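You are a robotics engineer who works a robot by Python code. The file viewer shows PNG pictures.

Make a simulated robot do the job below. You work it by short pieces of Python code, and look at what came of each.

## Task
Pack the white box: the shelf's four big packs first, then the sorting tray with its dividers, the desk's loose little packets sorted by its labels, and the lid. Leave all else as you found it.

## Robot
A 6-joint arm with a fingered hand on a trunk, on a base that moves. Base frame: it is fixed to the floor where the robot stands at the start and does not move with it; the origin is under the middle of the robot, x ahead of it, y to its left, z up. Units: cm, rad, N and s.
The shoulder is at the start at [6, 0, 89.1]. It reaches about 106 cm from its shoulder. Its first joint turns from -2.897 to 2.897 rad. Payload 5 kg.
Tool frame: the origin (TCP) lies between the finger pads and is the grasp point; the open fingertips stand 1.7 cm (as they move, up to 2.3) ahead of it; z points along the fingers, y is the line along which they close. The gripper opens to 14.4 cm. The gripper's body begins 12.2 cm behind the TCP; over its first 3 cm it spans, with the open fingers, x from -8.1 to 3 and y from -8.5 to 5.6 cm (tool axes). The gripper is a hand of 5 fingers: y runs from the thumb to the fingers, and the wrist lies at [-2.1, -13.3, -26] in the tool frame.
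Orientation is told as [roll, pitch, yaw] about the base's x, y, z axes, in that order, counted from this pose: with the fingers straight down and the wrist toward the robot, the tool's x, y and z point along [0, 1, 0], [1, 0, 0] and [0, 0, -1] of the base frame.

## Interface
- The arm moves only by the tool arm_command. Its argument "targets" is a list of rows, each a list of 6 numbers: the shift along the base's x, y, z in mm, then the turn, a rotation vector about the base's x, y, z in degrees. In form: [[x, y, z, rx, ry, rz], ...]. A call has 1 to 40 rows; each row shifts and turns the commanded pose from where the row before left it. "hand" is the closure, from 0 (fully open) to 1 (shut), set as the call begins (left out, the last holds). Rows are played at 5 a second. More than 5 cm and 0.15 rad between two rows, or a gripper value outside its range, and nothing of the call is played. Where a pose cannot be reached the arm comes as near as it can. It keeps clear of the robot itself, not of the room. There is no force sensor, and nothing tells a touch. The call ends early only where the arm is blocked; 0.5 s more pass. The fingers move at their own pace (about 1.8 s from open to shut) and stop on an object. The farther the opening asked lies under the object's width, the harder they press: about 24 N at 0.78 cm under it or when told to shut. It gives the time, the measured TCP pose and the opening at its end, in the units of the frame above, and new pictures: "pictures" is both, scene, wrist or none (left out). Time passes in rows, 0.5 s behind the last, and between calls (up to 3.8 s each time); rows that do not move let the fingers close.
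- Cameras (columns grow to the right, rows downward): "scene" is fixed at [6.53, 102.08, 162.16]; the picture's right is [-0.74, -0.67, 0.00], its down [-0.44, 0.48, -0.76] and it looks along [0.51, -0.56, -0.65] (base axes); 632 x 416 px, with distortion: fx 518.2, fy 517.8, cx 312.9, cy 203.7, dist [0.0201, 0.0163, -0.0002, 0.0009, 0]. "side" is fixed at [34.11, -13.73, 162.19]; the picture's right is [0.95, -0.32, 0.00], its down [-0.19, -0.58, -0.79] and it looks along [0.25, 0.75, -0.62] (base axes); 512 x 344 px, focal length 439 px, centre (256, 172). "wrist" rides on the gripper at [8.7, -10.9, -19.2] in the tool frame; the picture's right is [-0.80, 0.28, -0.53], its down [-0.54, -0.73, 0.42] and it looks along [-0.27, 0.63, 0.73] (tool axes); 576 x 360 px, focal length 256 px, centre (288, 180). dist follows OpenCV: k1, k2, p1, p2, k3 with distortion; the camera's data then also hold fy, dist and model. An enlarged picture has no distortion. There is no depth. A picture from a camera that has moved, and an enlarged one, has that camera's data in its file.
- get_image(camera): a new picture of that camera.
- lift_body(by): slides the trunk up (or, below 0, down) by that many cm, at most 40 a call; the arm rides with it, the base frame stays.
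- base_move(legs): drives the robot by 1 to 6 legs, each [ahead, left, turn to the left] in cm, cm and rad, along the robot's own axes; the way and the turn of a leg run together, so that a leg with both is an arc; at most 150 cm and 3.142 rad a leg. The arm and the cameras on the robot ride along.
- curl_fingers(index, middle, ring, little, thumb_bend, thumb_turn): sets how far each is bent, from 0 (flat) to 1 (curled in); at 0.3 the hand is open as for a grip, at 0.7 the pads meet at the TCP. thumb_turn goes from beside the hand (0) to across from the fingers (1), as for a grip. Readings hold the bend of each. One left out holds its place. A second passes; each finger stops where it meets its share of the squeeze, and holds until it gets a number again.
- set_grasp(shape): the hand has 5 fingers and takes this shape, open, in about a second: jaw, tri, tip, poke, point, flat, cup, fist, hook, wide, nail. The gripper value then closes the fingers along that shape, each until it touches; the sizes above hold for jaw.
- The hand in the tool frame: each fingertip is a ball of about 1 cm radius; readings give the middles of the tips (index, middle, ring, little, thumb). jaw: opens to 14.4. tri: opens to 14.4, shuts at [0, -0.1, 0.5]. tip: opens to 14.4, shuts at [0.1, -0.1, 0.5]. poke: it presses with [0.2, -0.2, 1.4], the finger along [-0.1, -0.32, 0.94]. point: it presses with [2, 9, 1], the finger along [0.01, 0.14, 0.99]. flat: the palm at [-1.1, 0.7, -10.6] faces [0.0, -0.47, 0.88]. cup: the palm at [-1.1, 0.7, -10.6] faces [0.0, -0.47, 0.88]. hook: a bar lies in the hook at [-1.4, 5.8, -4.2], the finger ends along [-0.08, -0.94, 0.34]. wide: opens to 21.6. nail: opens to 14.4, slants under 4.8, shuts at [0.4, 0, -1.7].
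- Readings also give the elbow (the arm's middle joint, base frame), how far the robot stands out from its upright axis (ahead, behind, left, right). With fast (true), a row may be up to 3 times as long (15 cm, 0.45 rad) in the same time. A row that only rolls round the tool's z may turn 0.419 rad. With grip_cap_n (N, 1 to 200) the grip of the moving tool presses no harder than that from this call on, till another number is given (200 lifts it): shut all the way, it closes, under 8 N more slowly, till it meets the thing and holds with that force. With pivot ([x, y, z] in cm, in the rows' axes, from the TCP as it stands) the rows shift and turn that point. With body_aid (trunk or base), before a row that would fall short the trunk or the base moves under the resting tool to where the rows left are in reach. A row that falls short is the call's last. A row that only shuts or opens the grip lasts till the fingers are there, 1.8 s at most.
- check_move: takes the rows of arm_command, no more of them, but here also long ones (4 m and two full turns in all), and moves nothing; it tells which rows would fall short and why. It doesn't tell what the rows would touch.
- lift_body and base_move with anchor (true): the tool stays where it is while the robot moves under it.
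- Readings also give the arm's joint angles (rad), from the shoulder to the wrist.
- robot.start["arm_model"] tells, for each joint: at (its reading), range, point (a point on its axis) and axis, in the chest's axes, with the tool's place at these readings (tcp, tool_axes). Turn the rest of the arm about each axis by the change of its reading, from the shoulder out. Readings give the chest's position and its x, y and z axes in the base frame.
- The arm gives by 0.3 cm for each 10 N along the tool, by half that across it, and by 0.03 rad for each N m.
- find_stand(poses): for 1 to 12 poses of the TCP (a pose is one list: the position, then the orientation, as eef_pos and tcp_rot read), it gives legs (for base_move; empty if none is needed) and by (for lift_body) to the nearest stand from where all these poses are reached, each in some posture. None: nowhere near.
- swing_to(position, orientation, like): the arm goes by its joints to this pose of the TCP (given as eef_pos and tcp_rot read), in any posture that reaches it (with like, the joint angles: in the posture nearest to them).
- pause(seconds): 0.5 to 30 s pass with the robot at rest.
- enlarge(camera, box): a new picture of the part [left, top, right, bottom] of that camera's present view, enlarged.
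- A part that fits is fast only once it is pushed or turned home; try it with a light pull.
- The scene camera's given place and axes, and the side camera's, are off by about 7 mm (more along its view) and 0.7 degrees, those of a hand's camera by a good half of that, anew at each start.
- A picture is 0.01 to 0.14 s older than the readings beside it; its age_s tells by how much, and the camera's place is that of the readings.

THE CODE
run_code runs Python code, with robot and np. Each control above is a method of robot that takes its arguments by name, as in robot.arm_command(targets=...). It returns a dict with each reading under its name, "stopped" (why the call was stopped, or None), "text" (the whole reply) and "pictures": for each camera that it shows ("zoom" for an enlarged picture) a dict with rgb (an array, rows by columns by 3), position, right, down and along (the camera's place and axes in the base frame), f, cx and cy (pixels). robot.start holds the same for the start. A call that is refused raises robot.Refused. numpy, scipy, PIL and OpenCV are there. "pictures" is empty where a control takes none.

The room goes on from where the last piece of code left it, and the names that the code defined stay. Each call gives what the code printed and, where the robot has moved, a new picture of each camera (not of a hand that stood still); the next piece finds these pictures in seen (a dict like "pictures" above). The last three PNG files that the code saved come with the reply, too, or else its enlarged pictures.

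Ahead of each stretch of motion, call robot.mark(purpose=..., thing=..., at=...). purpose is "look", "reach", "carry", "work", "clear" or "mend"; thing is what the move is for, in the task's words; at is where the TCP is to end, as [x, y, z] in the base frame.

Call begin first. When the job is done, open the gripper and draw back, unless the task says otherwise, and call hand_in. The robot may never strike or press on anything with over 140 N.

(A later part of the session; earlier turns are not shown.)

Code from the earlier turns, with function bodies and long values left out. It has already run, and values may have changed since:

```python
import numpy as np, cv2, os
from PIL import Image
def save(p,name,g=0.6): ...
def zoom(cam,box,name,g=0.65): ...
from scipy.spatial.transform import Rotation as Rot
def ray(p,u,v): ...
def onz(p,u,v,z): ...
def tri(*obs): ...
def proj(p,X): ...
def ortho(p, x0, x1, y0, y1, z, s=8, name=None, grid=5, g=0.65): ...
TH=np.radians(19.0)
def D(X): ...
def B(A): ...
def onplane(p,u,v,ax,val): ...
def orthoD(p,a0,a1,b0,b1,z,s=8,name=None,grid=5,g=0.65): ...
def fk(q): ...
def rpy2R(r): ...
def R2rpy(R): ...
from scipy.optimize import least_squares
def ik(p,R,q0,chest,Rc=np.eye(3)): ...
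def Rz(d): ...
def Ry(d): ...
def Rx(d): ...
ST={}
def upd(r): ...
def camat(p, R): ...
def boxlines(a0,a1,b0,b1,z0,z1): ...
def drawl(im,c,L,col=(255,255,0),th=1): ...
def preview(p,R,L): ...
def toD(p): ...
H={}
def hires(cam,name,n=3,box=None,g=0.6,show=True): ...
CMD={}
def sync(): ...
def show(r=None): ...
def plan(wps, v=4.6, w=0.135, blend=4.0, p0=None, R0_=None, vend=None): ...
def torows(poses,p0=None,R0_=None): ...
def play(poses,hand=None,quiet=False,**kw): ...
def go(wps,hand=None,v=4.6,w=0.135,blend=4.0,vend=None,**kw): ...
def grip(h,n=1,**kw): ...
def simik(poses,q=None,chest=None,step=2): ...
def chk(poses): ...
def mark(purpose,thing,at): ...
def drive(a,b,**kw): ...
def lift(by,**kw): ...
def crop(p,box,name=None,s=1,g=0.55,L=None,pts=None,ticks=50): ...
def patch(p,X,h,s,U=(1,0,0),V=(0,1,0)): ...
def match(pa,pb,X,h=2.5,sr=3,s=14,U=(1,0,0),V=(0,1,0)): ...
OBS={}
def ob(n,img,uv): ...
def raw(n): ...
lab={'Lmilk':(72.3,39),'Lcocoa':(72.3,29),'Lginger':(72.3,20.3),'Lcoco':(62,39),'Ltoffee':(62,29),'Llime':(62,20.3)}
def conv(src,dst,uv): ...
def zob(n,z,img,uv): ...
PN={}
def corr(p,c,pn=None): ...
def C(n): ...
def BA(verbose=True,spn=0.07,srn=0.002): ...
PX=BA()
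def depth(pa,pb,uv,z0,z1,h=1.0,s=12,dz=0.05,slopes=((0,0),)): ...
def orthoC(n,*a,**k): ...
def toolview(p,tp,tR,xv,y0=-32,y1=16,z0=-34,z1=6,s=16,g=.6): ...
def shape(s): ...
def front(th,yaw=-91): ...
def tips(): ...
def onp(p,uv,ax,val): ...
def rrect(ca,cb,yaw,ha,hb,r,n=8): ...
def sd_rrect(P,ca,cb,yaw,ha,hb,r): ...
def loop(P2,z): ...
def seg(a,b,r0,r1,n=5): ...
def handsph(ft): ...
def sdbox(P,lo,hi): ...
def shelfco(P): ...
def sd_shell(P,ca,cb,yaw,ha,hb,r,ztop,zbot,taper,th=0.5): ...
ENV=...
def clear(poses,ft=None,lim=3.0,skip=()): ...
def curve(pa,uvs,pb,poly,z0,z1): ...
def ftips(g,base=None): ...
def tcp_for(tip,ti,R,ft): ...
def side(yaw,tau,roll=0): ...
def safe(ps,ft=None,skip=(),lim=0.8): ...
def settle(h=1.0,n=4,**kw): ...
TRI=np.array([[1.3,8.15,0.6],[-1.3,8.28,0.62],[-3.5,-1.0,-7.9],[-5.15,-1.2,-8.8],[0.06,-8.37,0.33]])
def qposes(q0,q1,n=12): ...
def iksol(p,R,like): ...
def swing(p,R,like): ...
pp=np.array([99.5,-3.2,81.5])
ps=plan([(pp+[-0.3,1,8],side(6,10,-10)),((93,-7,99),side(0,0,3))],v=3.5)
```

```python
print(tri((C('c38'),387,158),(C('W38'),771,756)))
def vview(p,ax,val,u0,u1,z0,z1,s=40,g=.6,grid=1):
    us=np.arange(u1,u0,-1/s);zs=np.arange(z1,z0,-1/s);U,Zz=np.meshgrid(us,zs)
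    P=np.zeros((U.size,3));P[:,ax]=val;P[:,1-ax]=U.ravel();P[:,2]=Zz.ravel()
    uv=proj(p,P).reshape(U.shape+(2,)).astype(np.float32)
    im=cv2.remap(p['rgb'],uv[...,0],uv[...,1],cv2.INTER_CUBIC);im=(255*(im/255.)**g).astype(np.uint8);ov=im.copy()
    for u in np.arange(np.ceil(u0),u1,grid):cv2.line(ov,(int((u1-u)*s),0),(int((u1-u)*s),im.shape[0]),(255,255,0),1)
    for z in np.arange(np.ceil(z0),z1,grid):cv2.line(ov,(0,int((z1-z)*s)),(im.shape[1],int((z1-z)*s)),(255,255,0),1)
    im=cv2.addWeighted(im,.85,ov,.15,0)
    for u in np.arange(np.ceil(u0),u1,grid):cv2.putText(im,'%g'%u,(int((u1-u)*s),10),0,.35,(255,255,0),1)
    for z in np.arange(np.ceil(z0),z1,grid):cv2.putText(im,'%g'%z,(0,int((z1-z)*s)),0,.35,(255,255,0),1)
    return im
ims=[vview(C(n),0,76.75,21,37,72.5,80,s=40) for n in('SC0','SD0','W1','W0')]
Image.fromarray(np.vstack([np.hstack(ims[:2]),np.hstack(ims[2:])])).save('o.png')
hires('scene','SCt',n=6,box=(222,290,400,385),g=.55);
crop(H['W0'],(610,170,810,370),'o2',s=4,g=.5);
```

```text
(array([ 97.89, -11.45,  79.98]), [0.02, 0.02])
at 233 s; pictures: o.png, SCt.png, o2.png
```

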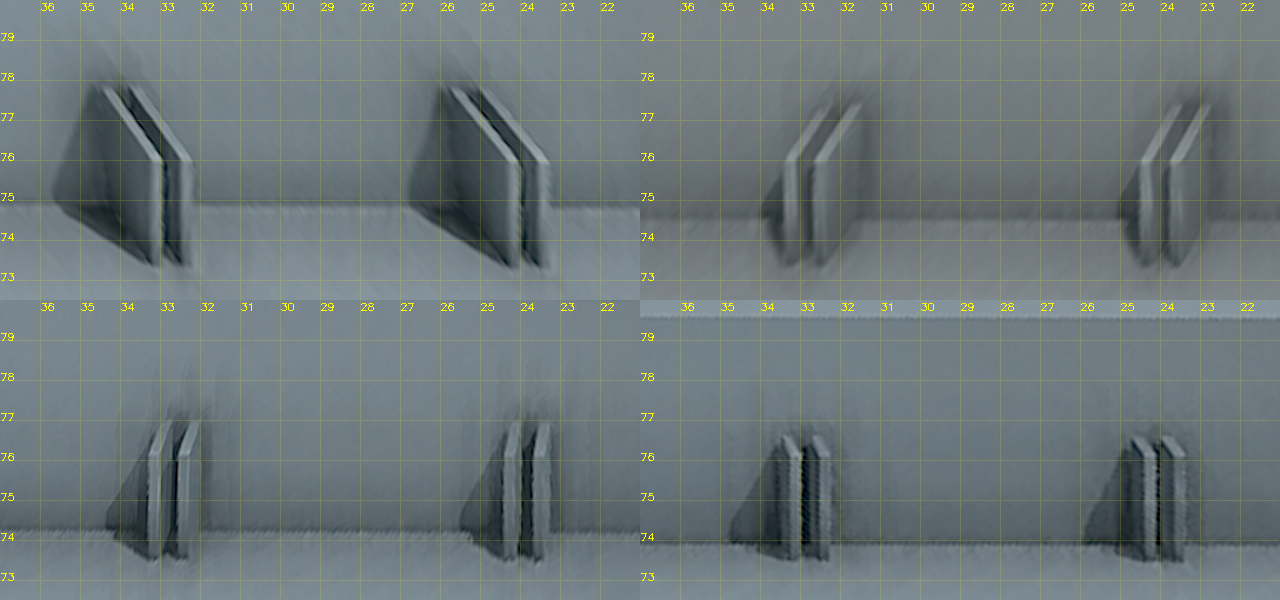

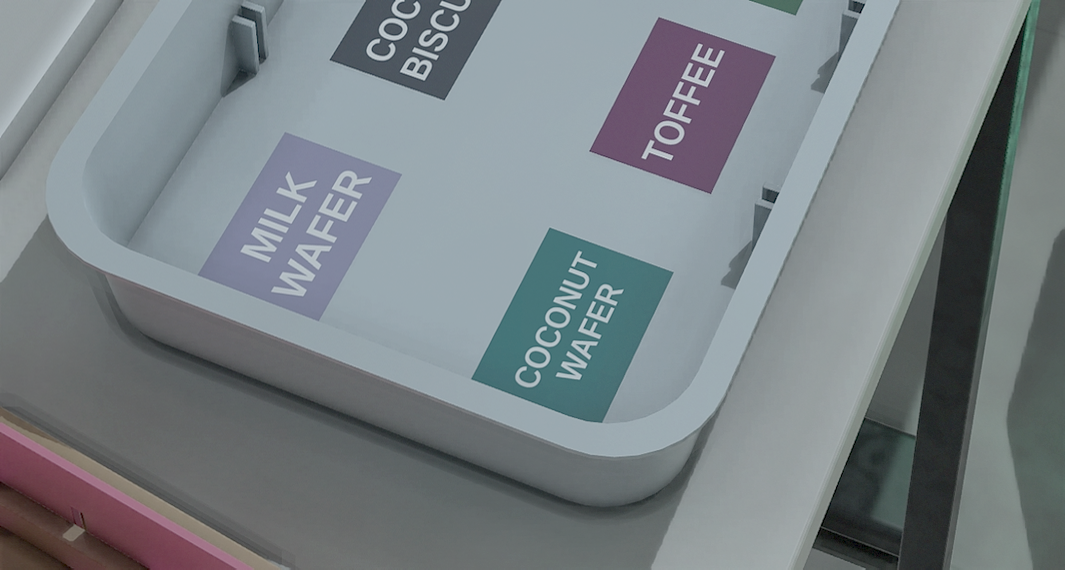

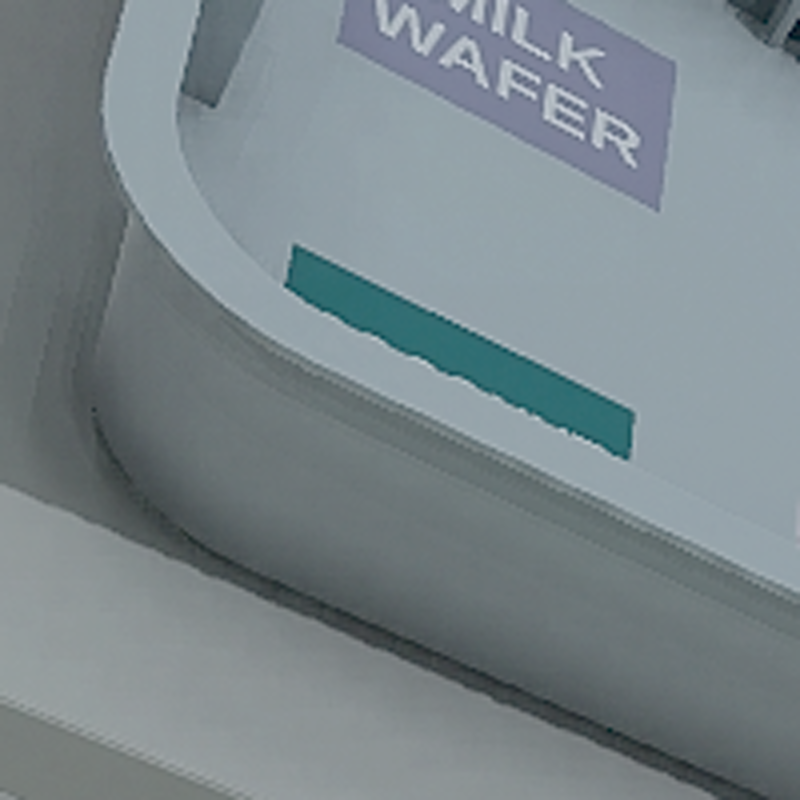

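```python
TRAY=dict(a=67.15,b=29.8,z=79.0,yaw=0.)
ENV['tray']=lambda P:sd_shell(P,TRAY['a'],TRAY['b'],TRAY['yaw'],11.2,15.6,3.7,TRAY['z'],TRAY['z']-5.6,0.06,th=0.9)
ENV['dividers']=lambda P:sdbox(P,(59,50.5,73),(88.3,63.5,78.7))
R0d=side(0,0)
mark('reach','sorting tray',(67.15,30.1,76))
ps=plan([((80,-2,99),R0d),((65.8,11.5,92),R0d)],blend=10);simik(ps);safe(ps);play(ps)
drive(22,-9);shape('wide')
ps=plan([((67.15,30.1,84),R0d)],v=3);simik(ps);safe(ps);play(ps,hand=0.31);print(ST['fingertips'])
hires('wrist','W39',n=3);hires('scene','SC39',n=4,box=(230,150,420,380));
```

```text
ik err 0.0 maxstep [0.18 0.16 0.   0.23 0.16 0.05 0.28] 
 end [-1.31  0.17  0.    1.98 -1.04  0.9   1.28] min [-1.31  0.11  0.    1.52 -1.04  0.78  0.35] max [-0.7   0.36  0.    1.98 -0.54  0.9   1.28]
clear {} of 10
t 235.7 p [65.77 11.76 92.15] err [-0.03  0.26  0.15] rerr [ 0.    0.   -0.09] open 4.89 q [-1.31  0.17  0.    1.97 -1.04  0.9   1.27] chest [ 20.89 -27.14 102.94] stopped None
t 237.3 p [66.81 29.72 92.12] err [0. 0. 0.] rerr [0. 0. 0.] open 4.89 q [-1.31  0.17  0.    1.98 -1.04  0.9   1.27] chest [ 22.25  -8.94 103.06] stopped None
[21.89 -9.07  0.  ] 0.005
[[0.79, 11.59, -2.33], [-1.54, 11.12, -1.82], [-4.07, 10.89, -2.27], [-6.64, 10.19, -4.36], [-0.24, -11.66, -1.96]] 20.4
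ik err 0.0 maxstep [0.   0.07 0.   0.03 0.06 0.08 0.14] 
 end [-1.31  0.31  0.    2.03 -1.16  0.76  1.53] min [-1.31  0.19  0.    1.99 -1.16  0.76  1.31] max [-1.31  0.31  0.    2.03 -1.05  0.88  1.53]
clear {} of 5
t 239.8 p [67.27 30.43 84.04] err [0.12 0.33 0.04] rerr [-0.06  0.06  0.08] open 15.14 q [-1.31  0.31  0.    2.02 -1.16  0.76  1.52] chest [ 22.18  -8.93 102.95] stopped None
[[ 0.85  7.83  0.61]
 [-1.42  8.45  0.42]
 [-3.88  8.55 -0.14]
 [-6.08  8.22 -2.79]
 [ 0.02 -9.02 -0.07]]
at 240 s; pictures: scene, wrist, side, W39.png, SC39.png
```

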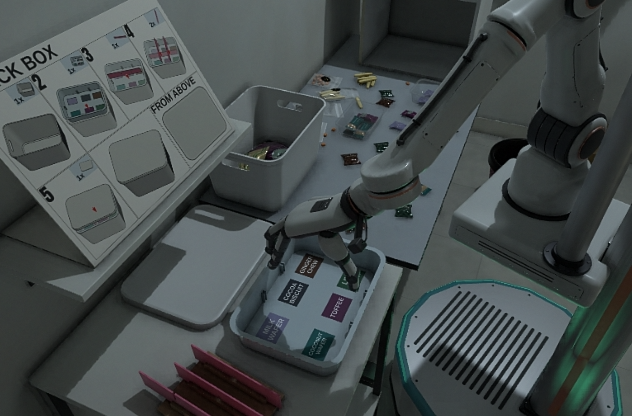

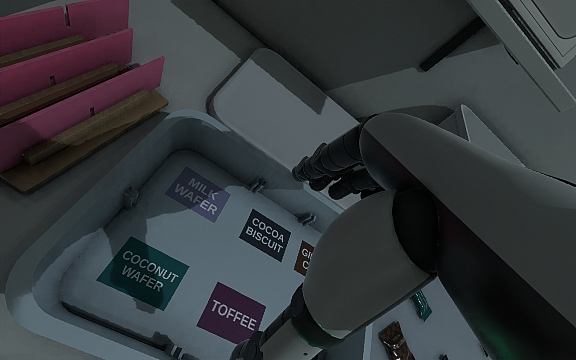

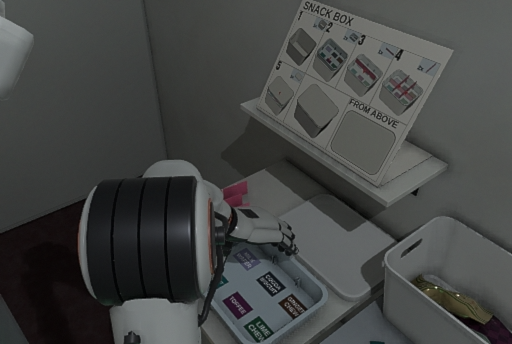

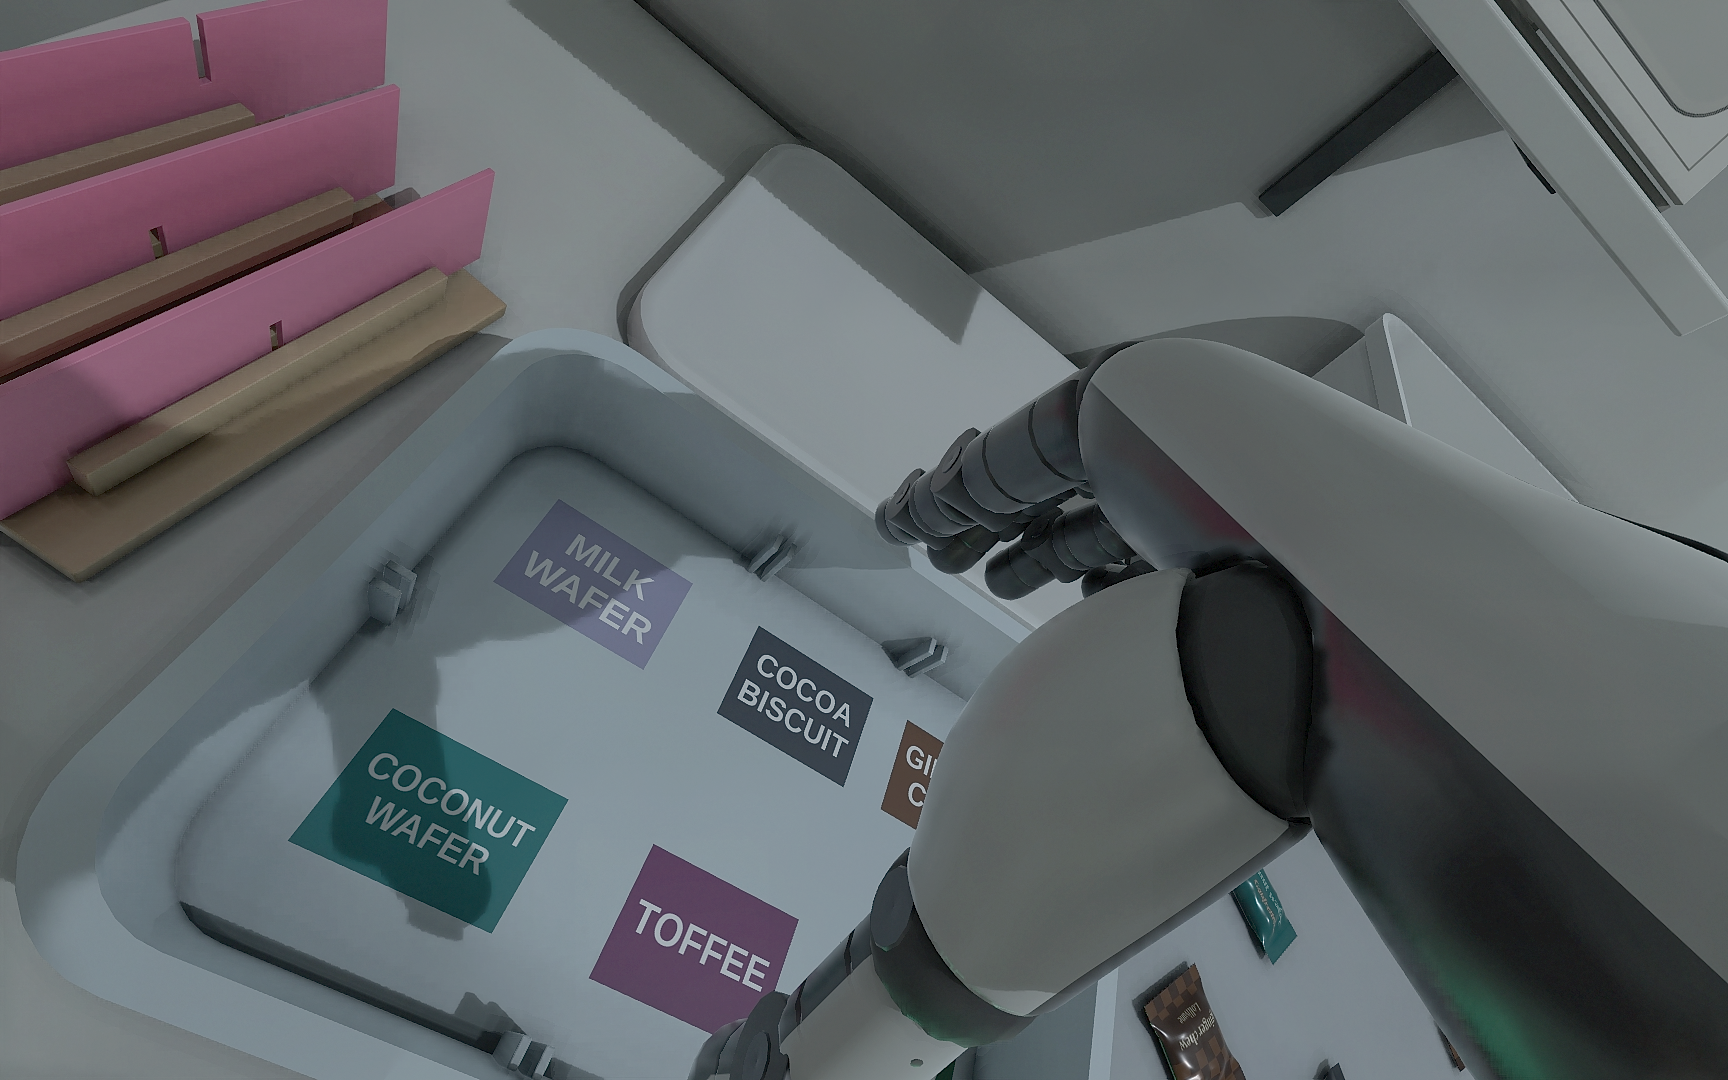

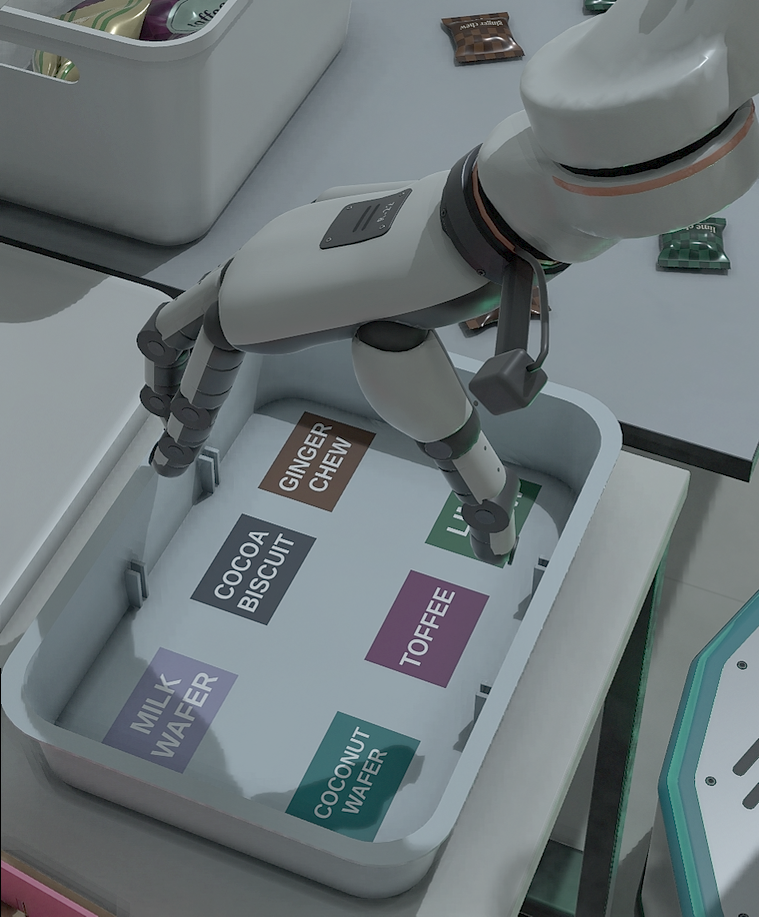

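```python
for n in lab:
    m=match(C('SC0'),C('W39'),PX[n],h=1.9,sr=1,s=20);print(n,None if m is None else(round(m[1],2),np.round(m[2],2)))
    if m and m[1]>0.75: ob(n,'W39',m[0])
ob('d1_far_top','W39',(493,171));ob('d2_far_top','W39',(399,87));ob('d3_notch','W39',(200,14))
ob('s4','W16',(691,606));ob('s4u','W16',(974,621));ob('s1','W16',(78,1026));ob('s2','W16',(104,1001));ob('o1','W16',(189,597));ob('l1','W16',(101,452))
ob('s4u','W21',(591,455)) if False else None
ob('p0','W38',(339,979));ob('p1','W38',(238,1012))
PX=BA()
print({k:PX[k] for k in list(lab)+['dc','tc','d1_far_top','d1_near_top','d2_far_top','d3_far_top','d3_notch']})
a=toolview(C('SC39'),ST['p'],ST['R'],-1.5,y0=2,y1=14,z0=-12,z1=4,s=40);b=toolview(C('SC39'),ST['p'],ST['R'],0.5,y0=-14,y1=14,z0=-12,z1=4,s=40)
Image.fromarray(np.hstack([a,b])).save('o.png')
```

```text
Lmilk (0.65, array([ 0.07, -0.18], dtype=float32))
Lcocoa (0.97, array([ 0.07, -0.14], dtype=float32))
Lginger (0.45, array([ 0.08, -0.1 ], dtype=float32))
Lcoco (0.77, array([ 0.11, -0.18], dtype=float32))
Ltoffee (0.99, array([ 0.12, -0.14], dtype=float32))
Llime None
scene [-0.01 -0.15  0.72] [ 0.12 -0.02 -0.08]
side [-0.18  0.18 -0.11] [0.14 0.03 0.1 ]
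wrist [-0.04 -0.44  0.63] [ 0.33 -0.26 -0.54]
SC0 rms 0.61 max 2.1 p0 
SD0 rms 0.56 max 1.5 p1 
W0 rms 0.55 max 1.5 p1 (array([-0.  ,  0.01,  0.01]), array([-0.03, -0.02,  0.03]))
W1 rms 0.64 max 2.1 tc (array([ 0.05, -0.06,  0.01]), array([ 0.09, -0.  , -0.09]))
W16 rms 0.36 max 0.6 l1 (array([-0.03, -0.03, -0.03]), array([-0.04,  0.06,  0.01]))
W2 rms 0.46 max 1.8 s2 (array([-0.01,  0.03,  0.03]), array([ 0.03, -0.02, -0.01]))
W38 rms 2.41 max 3.3 p0 (array([ 0.02,  0.01, -0.01]), array([ 0.01, -0.02,  0.02]))
W39 rms 0.6 max 1.3 d3_notch (array([-0.02,  0.04,  0.  ]), array([-0.05, -0.01,  0.09]))
{'Lmilk': array([72.43, 38.59, 73.52]), 'Lcocoa': array([72.45, 28.64, 73.52]), 'Lginger': array([72.49, 19.97, 73.52]), 'Lcoco': array([62.18, 38.56, 73.51]), 'Ltoffee': array([62.24, 28.62, 73.51]), 'Llime': array([62.25, 19.96, 73.52]), 'dc': array([49.59,  9.47, 72.99]), 'tc': array([52.59, 11.79, 73.5 ]), 'd1_far_top': array([82.79, 50.99, 78.56]), 'd1_near_top': array([63.05, 53.69, 78.71]), 'd2_far_top': array([83.42, 55.45, 78.58]), 'd3_far_top': array([88.19, 59.32, 78.57]), 'd3_notch': array([80.04, 60.36, 78.77])}
at 240 s; pictures: o.png
```

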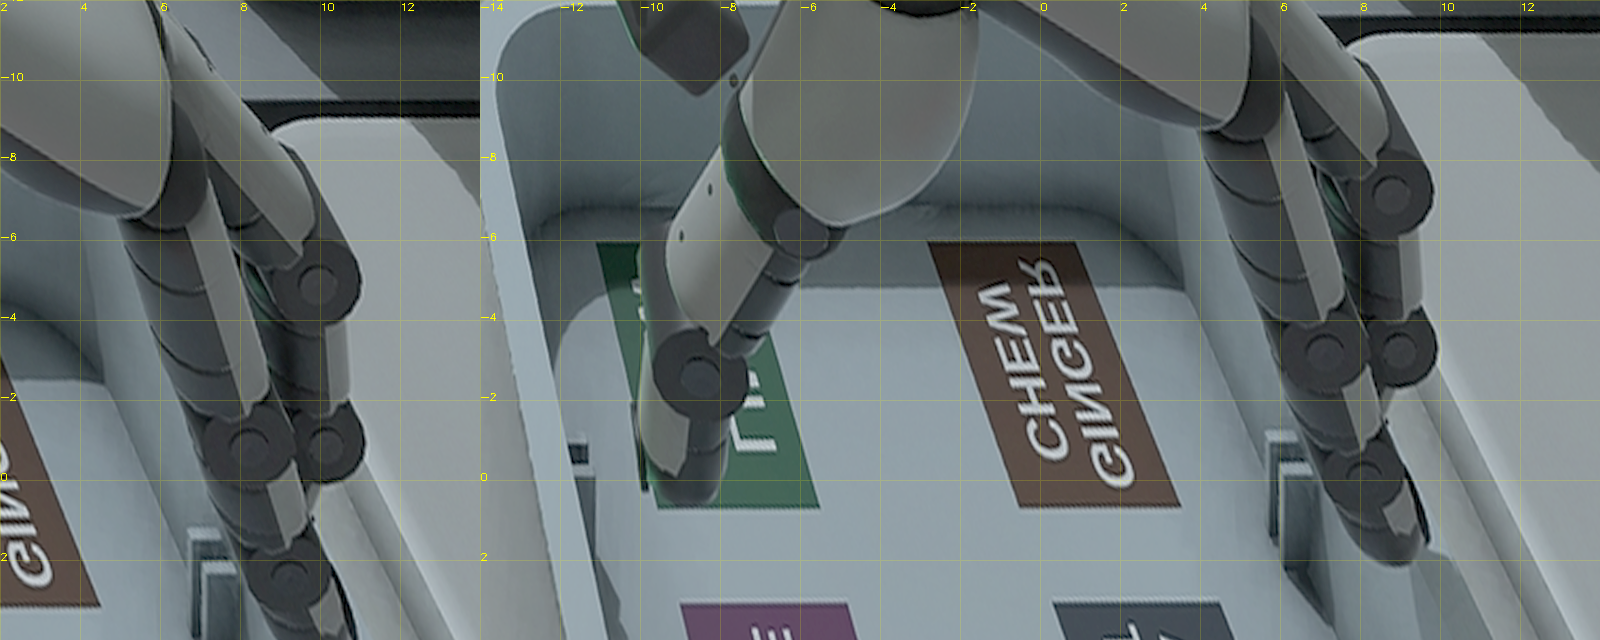

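```python
del OBS['p0']['W38'],OBS['p1']['W38'];PN.pop('W38',None);PX=BA(False)
TRAY.update(a=67.15+PX['Lcocoa'][0]-72.3,b=29.8+PX['Lcocoa'][1]-28.61);print(TRAY)
pg=np.array([TRAY['a']-0.3,TRAY['b']+0.1,75.55]);off=CMD['p']-ST['p']
go([(pg+off+[0,0,5],R0d),(pg+off,R0d)],hand=0.355,v=2.2,blend=1);print(ST['fingertips'])
grip(0.185,n=2);print(ST['fingertips'])
hires('scene','SC40',n=5,box=(230,215,400,380));
```

```text
{'a': np.float64(67.30512888201913), 'b': np.float64(29.855919654628735), 'z': 79.0, 'yaw': 0.0}
t 241.5 p [67.05 29.92 75.54] err [0.17 0.29 0.03] rerr [0.06 0.06 0.08] open 14.02 q [-1.31  0.47  0.    2.06 -1.38  0.65  1.85] chest [ 22.2   -8.91 102.94] stopped None
[[ 0.85  7.83  0.61]
 [-1.57  7.96  0.46]
 [-3.9   7.9   0.05]
 [-6.02  7.82 -2.65]
 [-0.03 -8.07  0.33]]
t 242.5 p [67.02 29.91 75.57] err [0.13 0.28 0.06] rerr [0.06 0.06 0.08] open 17.58 q [-1.31  0.47  0.    2.06 -1.38  0.65  1.85] chest [ 22.19  -8.92 102.94] stopped None
[[ 0.92  9.78 -0.6 ]
 [-1.58  9.76 -0.39]
 [-3.82  9.93 -1.03]
 [-6.19  9.54 -3.83]
 [ 0.02 -9.92 -0.67]]
at 243 s; pictures: scene, wrist, side, SC40.png
```

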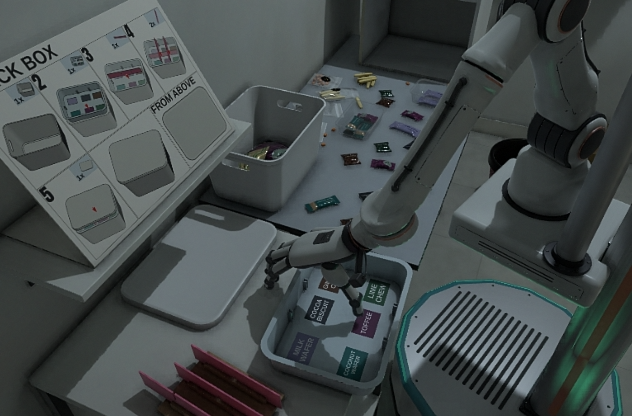

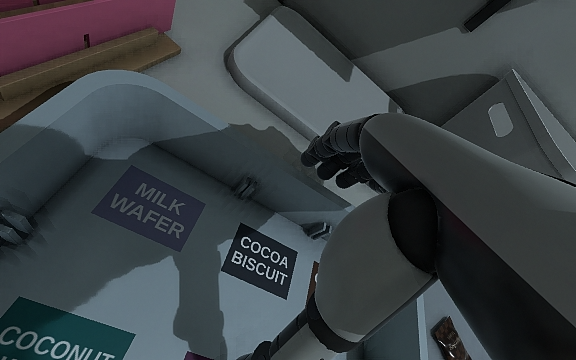

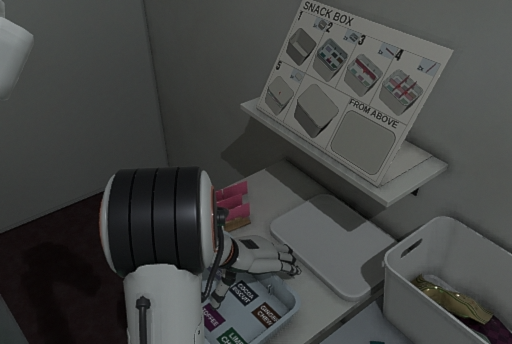

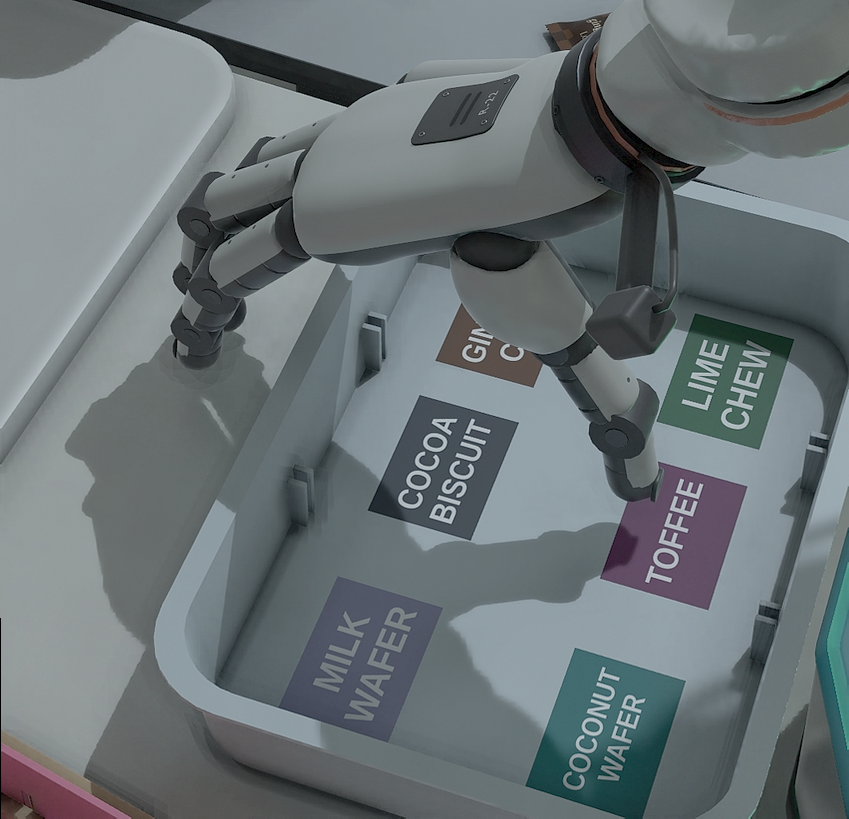

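```python
hires('wrist','W40',n=3,show=False)
# label corners in the tray's own frame, from the start pictures
a=orthoC('SC0',56,78,14,46,73.52,s=30,grid=1);b=orthoC('SC40',46,74,14,48,73.52,s=22,grid=2)
Image.fromarray(a).save('o.png');Image.fromarray(b).save('o2.png')
Image.fromarray(orthoC('SC40',44,76,12,50,79,s=20,grid=2)).save('o3.png')
```

```text
at 243 s; pictures: o.png, o2.png, o3.png
```

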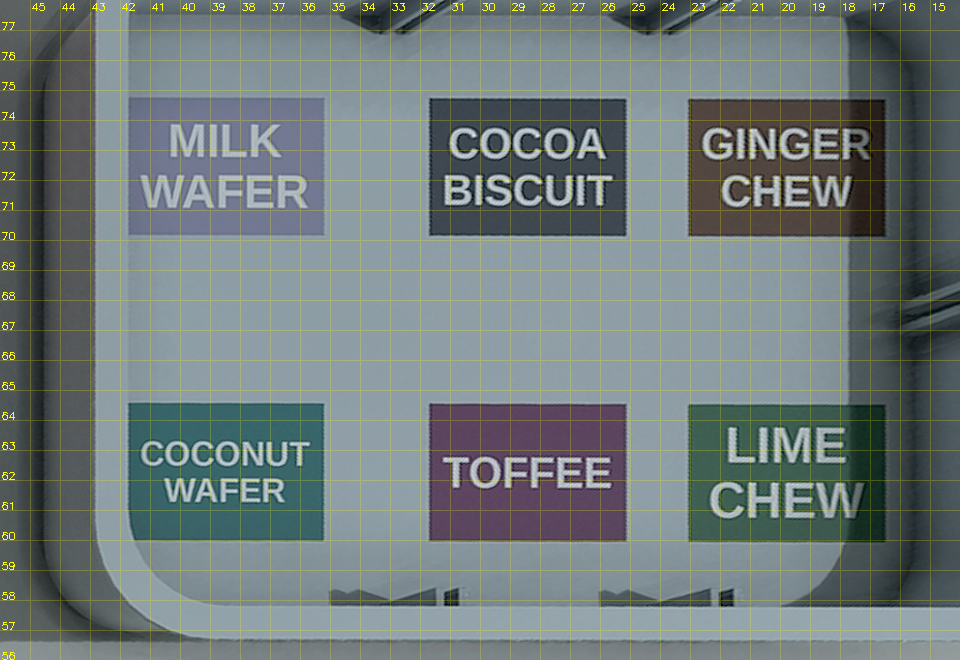

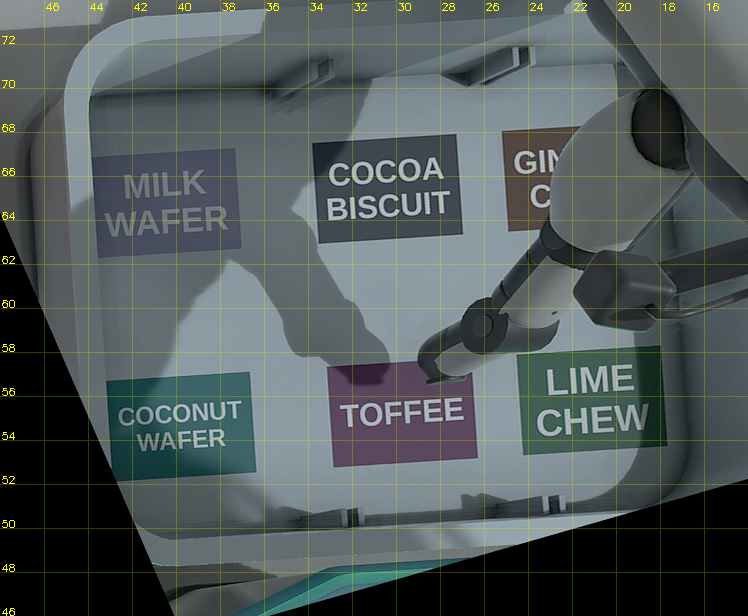

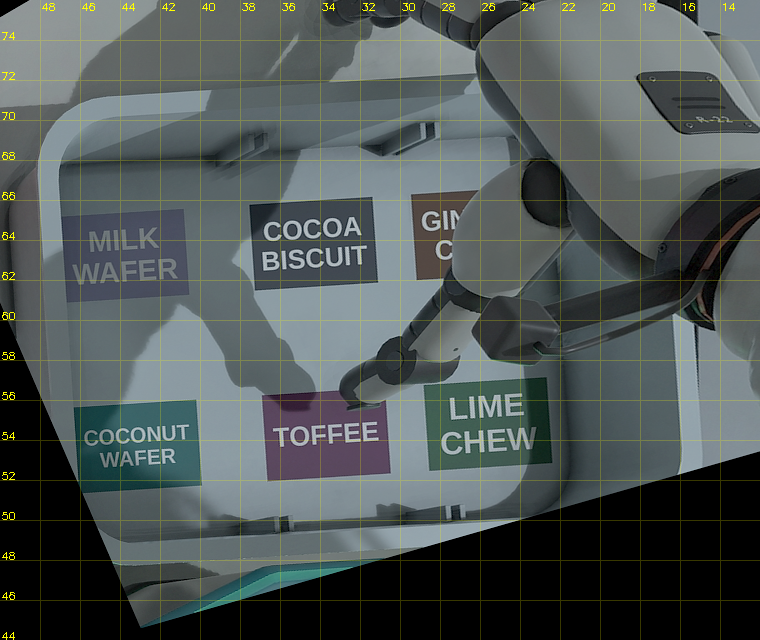

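```python
# label templates in the tray frame
TR0=dict(a=TRAY['a'],b=TRAY['b']);print(TR0)
LABS={n:np.array([x,y]) for n,(x,y) in dict(milk=(5.13,8.87),cocoa=(5.13,-1.17),ginger=(5.13,-9.82),coconut=(-5.03,8.87),toffee=(-5.03,-1.17),lime=(-5.03,-9.82)).items()}
TPL={n:patch(C('SC0'),(TR0['a']+x,TR0['b']+y,73.52),2.0,20) for n,(x,y) in LABS.items()}
def hp(x):
    g=np.log(x.astype(np.float32).mean(2)+3);return cv2.GaussianBlur(g,(0,0),1.0)-cv2.GaussianBlur(g,(0,0),7)
def findlab(p,n,c,Rm,sr=1.0):
    X=np.array(c)+Rm@np.r_[LABS[n],0];U,V=Rm[:,0],Rm[:,1];b=patch(p,X,2.0+sr,20,U,V)
    if b is None:return None
    cc=cv2.matchTemplate(hp(b),hp(TPL[n]),cv2.TM_CCOEFF_NORMED);_,m,_,(i,j)=cv2.minMaxLoc(cc)
    if not(0<i<cc.shape[1]-1 and 0<j<cc.shape[0]-1):return None
    sp=lambda l,m_,r:0.5*(l-r)/(l-2*m_+r)
    di=(i+sp(*cc[j,i-1:i+2]))/20-sr;dj=(j+sp(*cc[j-1:j+2,i]))/20-sr
    return proj(p,X+di*U+dj*V)[0],m
def traypose(imgs,c,Rm,flat=False,sr=1.0,thr=0.55,it=2,zfix=False):
    # c: centre of the tray's floor (label plane)
    c=np.array(c,float)
    for k in range(it):
        obs=[]
        for im in imgs:
            for n in LABS:
                m=findlab(C(im),n,c,Rm,sr if k==0 else 0.5)
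                if m and m[1]>thr:obs.append((im,n,m[0],m[1]))
        def un(x): return c+x[:3]*[1,1,0 if zfix else 1],Rot.from_rotvec(x[3:]*[0 if flat else 1,0 if flat else 1,1]).as_matrix()@Rm
        def f(x):
            cc,RR=un(x);return np.r_[np.concatenate([proj(C(im),cc+RR@np.r_[LABS[n],0])[0]-uv for im,n,uv,_ in obs]),x*0.01]
        s=least_squares(f,np.zeros(6),loss='soft_l1');c,Rm=un(s.x)
    print([(im,n,round(m,2)) for im,n,_,m in obs],'rms',np.sqrt((s.fun**2).mean()).round(2));print('tray',c,Rot.from_matrix(Rm).as_euler('xyz',degrees=True))
    return c,Rm
tc,tR=traypose(['SC40'],(60.3,31.4,73.52),Rz(3.6),flat=True,zfix=True)
traypose(['W40'],tc,tR,flat=True,zfix=True)
yaw=np.degrees(np.arctan2(tR[1,0],tR[0,0]));TRAY.update(a=tc[0],b=tc[1],yaw=yaw)
Rg=front(66,yaw);pg=tc+tR@[-10.85,-0.2,0];pg[2]=77.27;print(pg)
full=plan([(CMD['p']+[0,0,9],R0d),(pg+[-1.5,0,8],Rg),(pg,Rg),(pg+[2,0,20],Rg),((64,-5,97),front(66,0)),((86,-7.2,96),front(66,0)),((86,-7.2,92),front(74,0))])
for cb,dz in((-9,0),(-9,-12),(-9,-22),(-25,0)):
    print(cb,dz);o=simik(full,chest=np.array([22.2,cb,103+dz]))
```

```text
{'a': np.float64(67.30512888201913), 'b': np.float64(29.855919654628735)}
[('SC40', 'milk', 0.99), ('SC40', 'cocoa', 0.98), ('SC40', 'coconut', 0.96), ('SC40', 'toffee', 0.88), ('SC40', 'lime', 0.99)] rms 0.08
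tray [60.21 31.5  73.52] [0.  0.  3.8]
[('W40', 'milk', 0.95), ('W40', 'cocoa', 0.93)] rms 0.87
tray [60.31 31.45 73.52] [0.   0.   4.12]
[49.4  30.58 77.27]
-9 0
ik err 7.848 maxstep [0.5  0.23 0.   0.2  1.42 0.47 1.22] 
 end [-0.37  0.04  0.    2.27  0.39 -0.12 -0.3 ] min [-1.92 -0.62  0.    2.06 -1.75 -0.24 -0.3 ] max [-0.37  0.43  0.    2.57  0.43  1.39  2.32]
-9 -12
ik err 1.135 maxstep [0.51 0.31 0.   0.18 0.45 0.39 0.42] 
 end [-0.37 -0.13  0.    2.13 -0.23  0.26  0.12] min [-1.92 -0.94  0.    1.97 -1.64  0.17  0.12] max [-0.37  0.21  0.    2.57 -0.23  1.55  1.95]
-9 -22
ik err 0.0 maxstep [0.51 0.27 0.   0.19 0.46 0.37 0.36] 
 end [-0.37 -0.19  0.    1.93 -0.22  0.55 -0.04] min [-1.92 -0.93  0.    1.81 -1.6   0.46 -0.04] max [-0.37  0.09  0.    2.35 -0.22  1.7   1.63]
-25 0
ik err 0.698 maxstep [0.29 0.2  0.   0.24 0.28 0.27 0.3 ] 
 end [-0.76  0.14  0.    2.16 -1.75  0.4   1.83] min [-1.92 -0.34  0.    1.55 -1.98  0.4   1.43] max [-0.76  0.73  0.    2.57 -1.12  1.46  2.02]
at 243 s; pictures: none, as the robot has not moved
```

```python
full=plan([(pg+[-1.5,0,8],Rg),(pg,Rg),(pg+[2,0,20],Rg),((61,5,98),front(66,0)),((67,-7.2,98),front(66,0)),((86,-7.2,97),front(66,0)),((86,-7.2,92),front(74,0))],p0=pg+[8,0,9],R0_=R0d)
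for ca,cb,dz in((22,-9,-22),(12,-9,-22),(12,-9,-16),(12,-20,-8),(12,-25,0),(16,-27,0)):
    print(ca,cb,dz);o=simik(full,chest=np.array([ca,cb,103+dz]))
```

```text
22 -9 -22
ik err 0.0 maxstep [0.55 0.27 0.   0.17 0.63 0.36 0.53] 
 end [-0.37 -0.19  0.    1.93 -0.22  0.55 -0.04] min [-1.94 -0.85  0.    1.88 -1.59  0.47 -0.04] max [-0.37 -0.09  0.    2.29 -0.22  1.7   1.57]
12 -9 -22
ik err 0.0 maxstep [0.34 0.26 0.   0.24 0.51 0.26 0.48] 
 end [-0.36  0.09  0.    1.63 -0.2   0.57 -0.07] min [-1.68 -0.59  0.    1.63 -1.59  0.45 -0.07] max [-0.36  0.09  0.    2.16 -0.2   1.39  1.57]
12 -9 -16
ik err 0.0 maxstep [0.34 0.26 0.   0.23 0.56 0.28 0.55] 
 end [-0.36  0.12  0.    1.75 -0.18  0.4  -0.  ] min [-1.68 -0.59  0.    1.75 -1.65  0.28 -0.  ] max [-0.36  0.12  0.    2.31 -0.18  1.3   1.77]
12 -20 -8
ik err 0.0 maxstep [0.29 0.24 0.   0.24 0.36 0.29 0.36] 
 end [-0.58  0.22  0.    1.82 -0.92  0.32  0.9 ] min [-1.73 -0.37  0.    1.64 -1.69  0.3   0.9 ] max [-0.58  0.42  0.    2.36 -0.92  1.3   1.89]
12 -25 0
ik err 0.0 maxstep [0.25 0.22 0.   0.25 0.36 0.23 0.36] 
 end [-0.68  0.36  0.    1.85 -1.53  0.32  1.57] min [-1.74 -0.17  0.    1.52 -1.95  0.32  1.39] max [-0.68  0.67  0.    2.41 -1.14  1.27  1.98]
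16 -27 0
ik err 0.0 maxstep [0.25 0.21 0.   0.25 0.33 0.23 0.32] 
 end [-0.74  0.29  0.    1.95 -1.61  0.38  1.68] min [-1.82 -0.22  0.    1.5  -1.93  0.38  1.42] max [-0.74  0.7   0.    2.45 -1.14  1.35  1.95]
at 243 s; pictures: none, as the robot has not moved
```

```python
mark('mend','sorting tray',pg)
p=CMD['p'].copy()
ps=plan([(p+[0,0,7],R0d),(p+[-4,0,10.5],front(84,1))],v=3.5,blend=2,vend=2);clear(ps);play(ps)
shape('tri')
off=CMD['p']-ST['p']
ps=plan([(pg+[-0.8,0,8]+off,Rg),(pg+[-0.3,0,3.8]+off,Rg)],v=3.5,blend=3);simik(ps);chk(ps)
ft=ftips(4.5,TRI);safe(ps[-3:],ft);safe(ps[:3],TRI);clear([(pg,Rg)],ft)
play(ps,hand=0.69);print(tips()[[0,1,4]])
hires('scene','SC41',n=5,box=(300,230,440,380));
```

```text
clear {'table': (2.7, 'middle', 0)} of 6
t 244.3 p [62.97 29.78 86.09] err [0.08 0.15 0.08] rerr [ 0.   -0.25  0.11] open 17.58 q [-1.43  0.2   0.    2.15 -1.35  0.86  1.72] chest [ 22.16  -8.93 102.94] stopped None
[[1.13, 7.92, 0.42], [-1.3, 8.3, 0.63], [-3.62, -0.99, -7.5], [-5.18, -1.23, -7.9], [0.18, -8.34, 0.31]] 13.71
ik err 0.0 maxstep [0.24 0.1  0.   0.1  0.17 0.24 0.2 ] 
 end [-1.93  0.37  0.    2.32 -1.72  1.3   2.27] min [-1.94  0.18  0.    2.18 -1.72  0.89  1.78] max [-1.47  0.37  0.    2.33 -1.4   1.31  2.27]
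would fall short: row 5, 6, 7, 8 (row 5: the arm would meet the robot's body; short by 1.8 cm and 0.035 rad; the last pose is in reach with the trunk moved by 15.0 cm; with body_aid the robot looks for a place from which the rows are in reach)
fingertips at the last pose, as now bent (base frame): [[42.9, 48.9, 83.7], [44.1, 46.8, 83.9], [34.2, 40.0, 87.5], [34.4, 38.4, 88.0], [29.6, 42.0, 77.3]]
clear {'tray': (2.0, 'thumb', 2)} of 3
clear {} of 3
clear {'tray': (1.6, 'index', 0)} of 1
t 246.8 p [51.56 30.4  85.57] err [ 2.55 -0.03  4.58] rerr [-0.26  3.42 -0.53] open 5.42 q [-1.84  0.22  0.    2.32 -1.65  1.24  2.09] chest [ 22.13  -9.02 102.99] stopped None
[[54.95 31.83 86.23]
 [55.05 29.43 86.33]
 [48.1  30.3  83.9 ]]
at 247 s; pictures: scene, wrist, side, SC41.png
```

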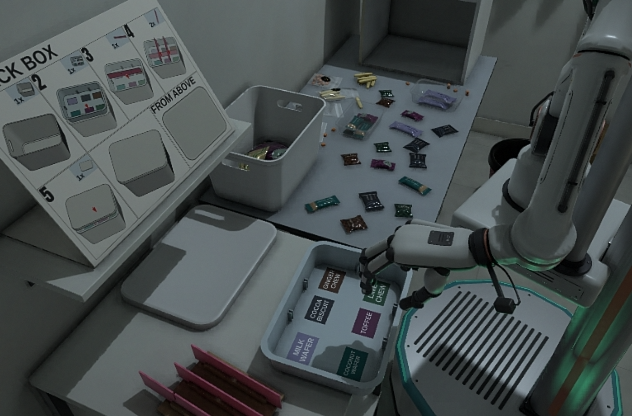

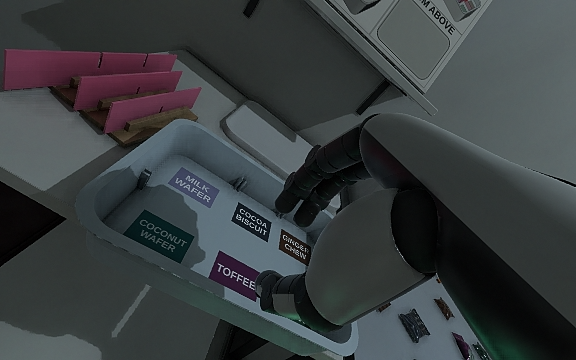

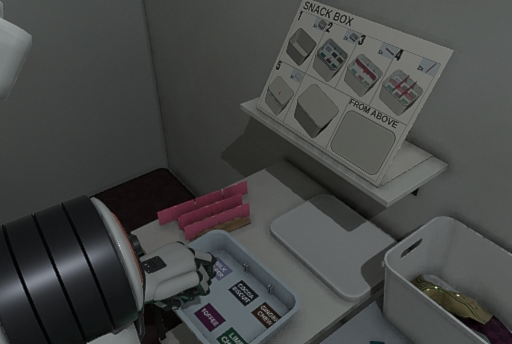

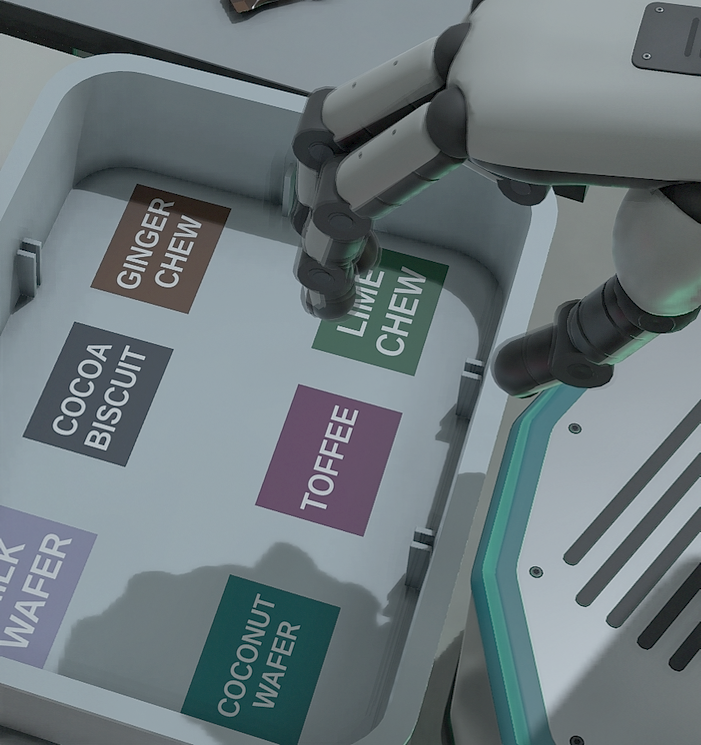

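```python
def chk(poses,hard=True):
    rows=torows(poses[::max(1,len(poses)//30+1)]+[poses[-1]]);t=robot.check_move(targets=rows)['text'].split('\n')[0];print(t)
    if hard and 'every row is in reach' not in t: raise RuntimeError('check_move')
sync();drive(16,-25,anchor=True)
ps=plan([(pg+[-0.3,0,4],Rg),(pg,Rg)],v=2.5,blend=2);safe(ps,lim=0.5)
full=ps+plan([(pg+[2,0,20],Rg),((61,7,98),front(66,0)),((70,-7.2,98),front(66,0)),((86,-7.2,97),front(66,0)),((86,-7.2,92),front(74,0))],p0=pg,R0_=Rg)
simik(full);chk(full)
```

```text
t 247.9 p [51.5  30.37 85.57] err [0. 0. 0.] rerr [0. 0. 0.] open 4.57 q [-1.83  0.22  0.    2.31 -1.64  1.23  2.08] chest [ 22.18  -9.06 103.08] stopped None
[21.75 -9.27  0.  ] 0.009
clear {'tray': (1.6, 'index', 5)} of 6
ik err 5.662 maxstep [0.46 0.23 0.   0.19 1.22 0.48 1.05] 
 end [-0.37  0.04  0.    2.27  0.39 -0.12 -0.3 ] min [-1.92 -0.56  0.    2.27 -1.76 -0.2  -0.3 ] max [-0.37  0.46  0.    2.57  0.39  1.39  2.35]
would fall short: row 1, 2, 3, 4, 5, 6, 20, 21 (row 1: the arm would meet the robot's body; short by 0.9 cm and 0.017 rad; another posture of the arm reaches the last pose; with body_aid the robot looks for a place from which the rows are in reach)
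Traceback (most recent call last):
  File "code96", line 8, in <module>
    simik(full);chk(full)
                ~~~^^^^^^
  File "code96", line 4, in chk
    if hard and 'every row is in reach' not in t: raise RuntimeError('check_move')
                                                  ^^^^^^^^^^^^^^^^^^^^^^^^^^^^^^^^
RuntimeError: check_move
at 248 s; pictures: scene, wrist, side
```

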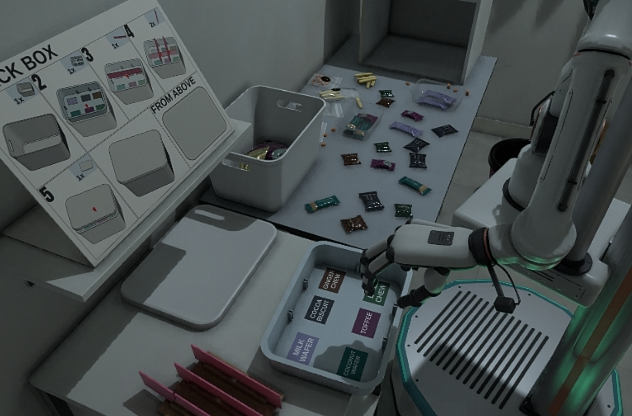

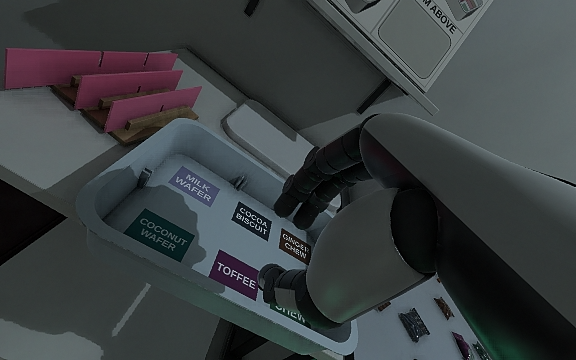

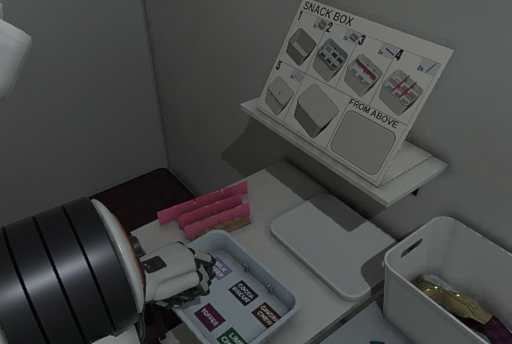

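```python
def drive(a,b,heading=None,**kw):
    x,y,h=ST['robot x, y, heading'];t=0. if heading is None else heading-h
    d=Rz(-np.degrees(h+t/2))@(B((a,b,0))-[x,y,0])/np.sinc(t/2/np.pi)
    r=upd(robot.base_move(legs=[[float(d[0]),float(d[1]),float(t)]],**kw));sync();show(r);print(D(np.r_[ST['robot x, y, heading'][:2],0]),ST['robot x, y, heading'][2]);return r
drive(14,-26,heading=TH)
ps=plan([(pg+[-1,0,8],Rg),(pg+[-0.3,0,4],Rg)],v=4,blend=3);safe(ps,lim=0.5)
full=ps+plan([(pg,Rg),(pg+[2,0,20],Rg),((61,7,98),front(66,0)),((70,-7.2,98),front(66,0)),((86,-7.2,97),front(66,0)),((86,-7.2,92),front(74,0))],p0=ps[-1][0],R0_=Rg)
simik(full);chk(full)
play(ps);print(tips()[[0,1,4]])
```

```text
t 249.8 p [29.69 21.14 85.59] err [0. 0. 0.] rerr [0. 0. 0.] open 4.6 q [-1.83  0.22  0.    2.31 -1.64  1.23  2.08] chest [ 14.21 -25.71 103.02] stopped None
[ 14.39 -25.68   0.  ] 0.323
clear {'tray': (1.8, 'thumb', 8)} of 9
ik err 0.0 maxstep [0.26 0.2  0.   0.2  0.27 0.24 0.24] 
 end [-0.35  0.3   0.    1.94 -1.63  0.32  1.68] min [-1.8  -0.17  0.    1.78 -1.99  0.32  1.68] max [-0.35  0.7   0.    2.4  -1.62  1.32  2.08]
every row is in reach
t 252.0 p [49.36 30.53 81.16] err [ 0.26 -0.04 -0.11] rerr [-0.1  -0.13  0.01] open 4.6 q [-1.46  0.64  0.    1.82 -1.72  1.26  2.01] chest [ 14.22 -25.59 103.  ] stopped None
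[[52.45 31.9  81.98]
 [52.75 29.58 81.96]
 [46.54 30.31 79.47]]
at 252 s; pictures: scene, wrist, side
```

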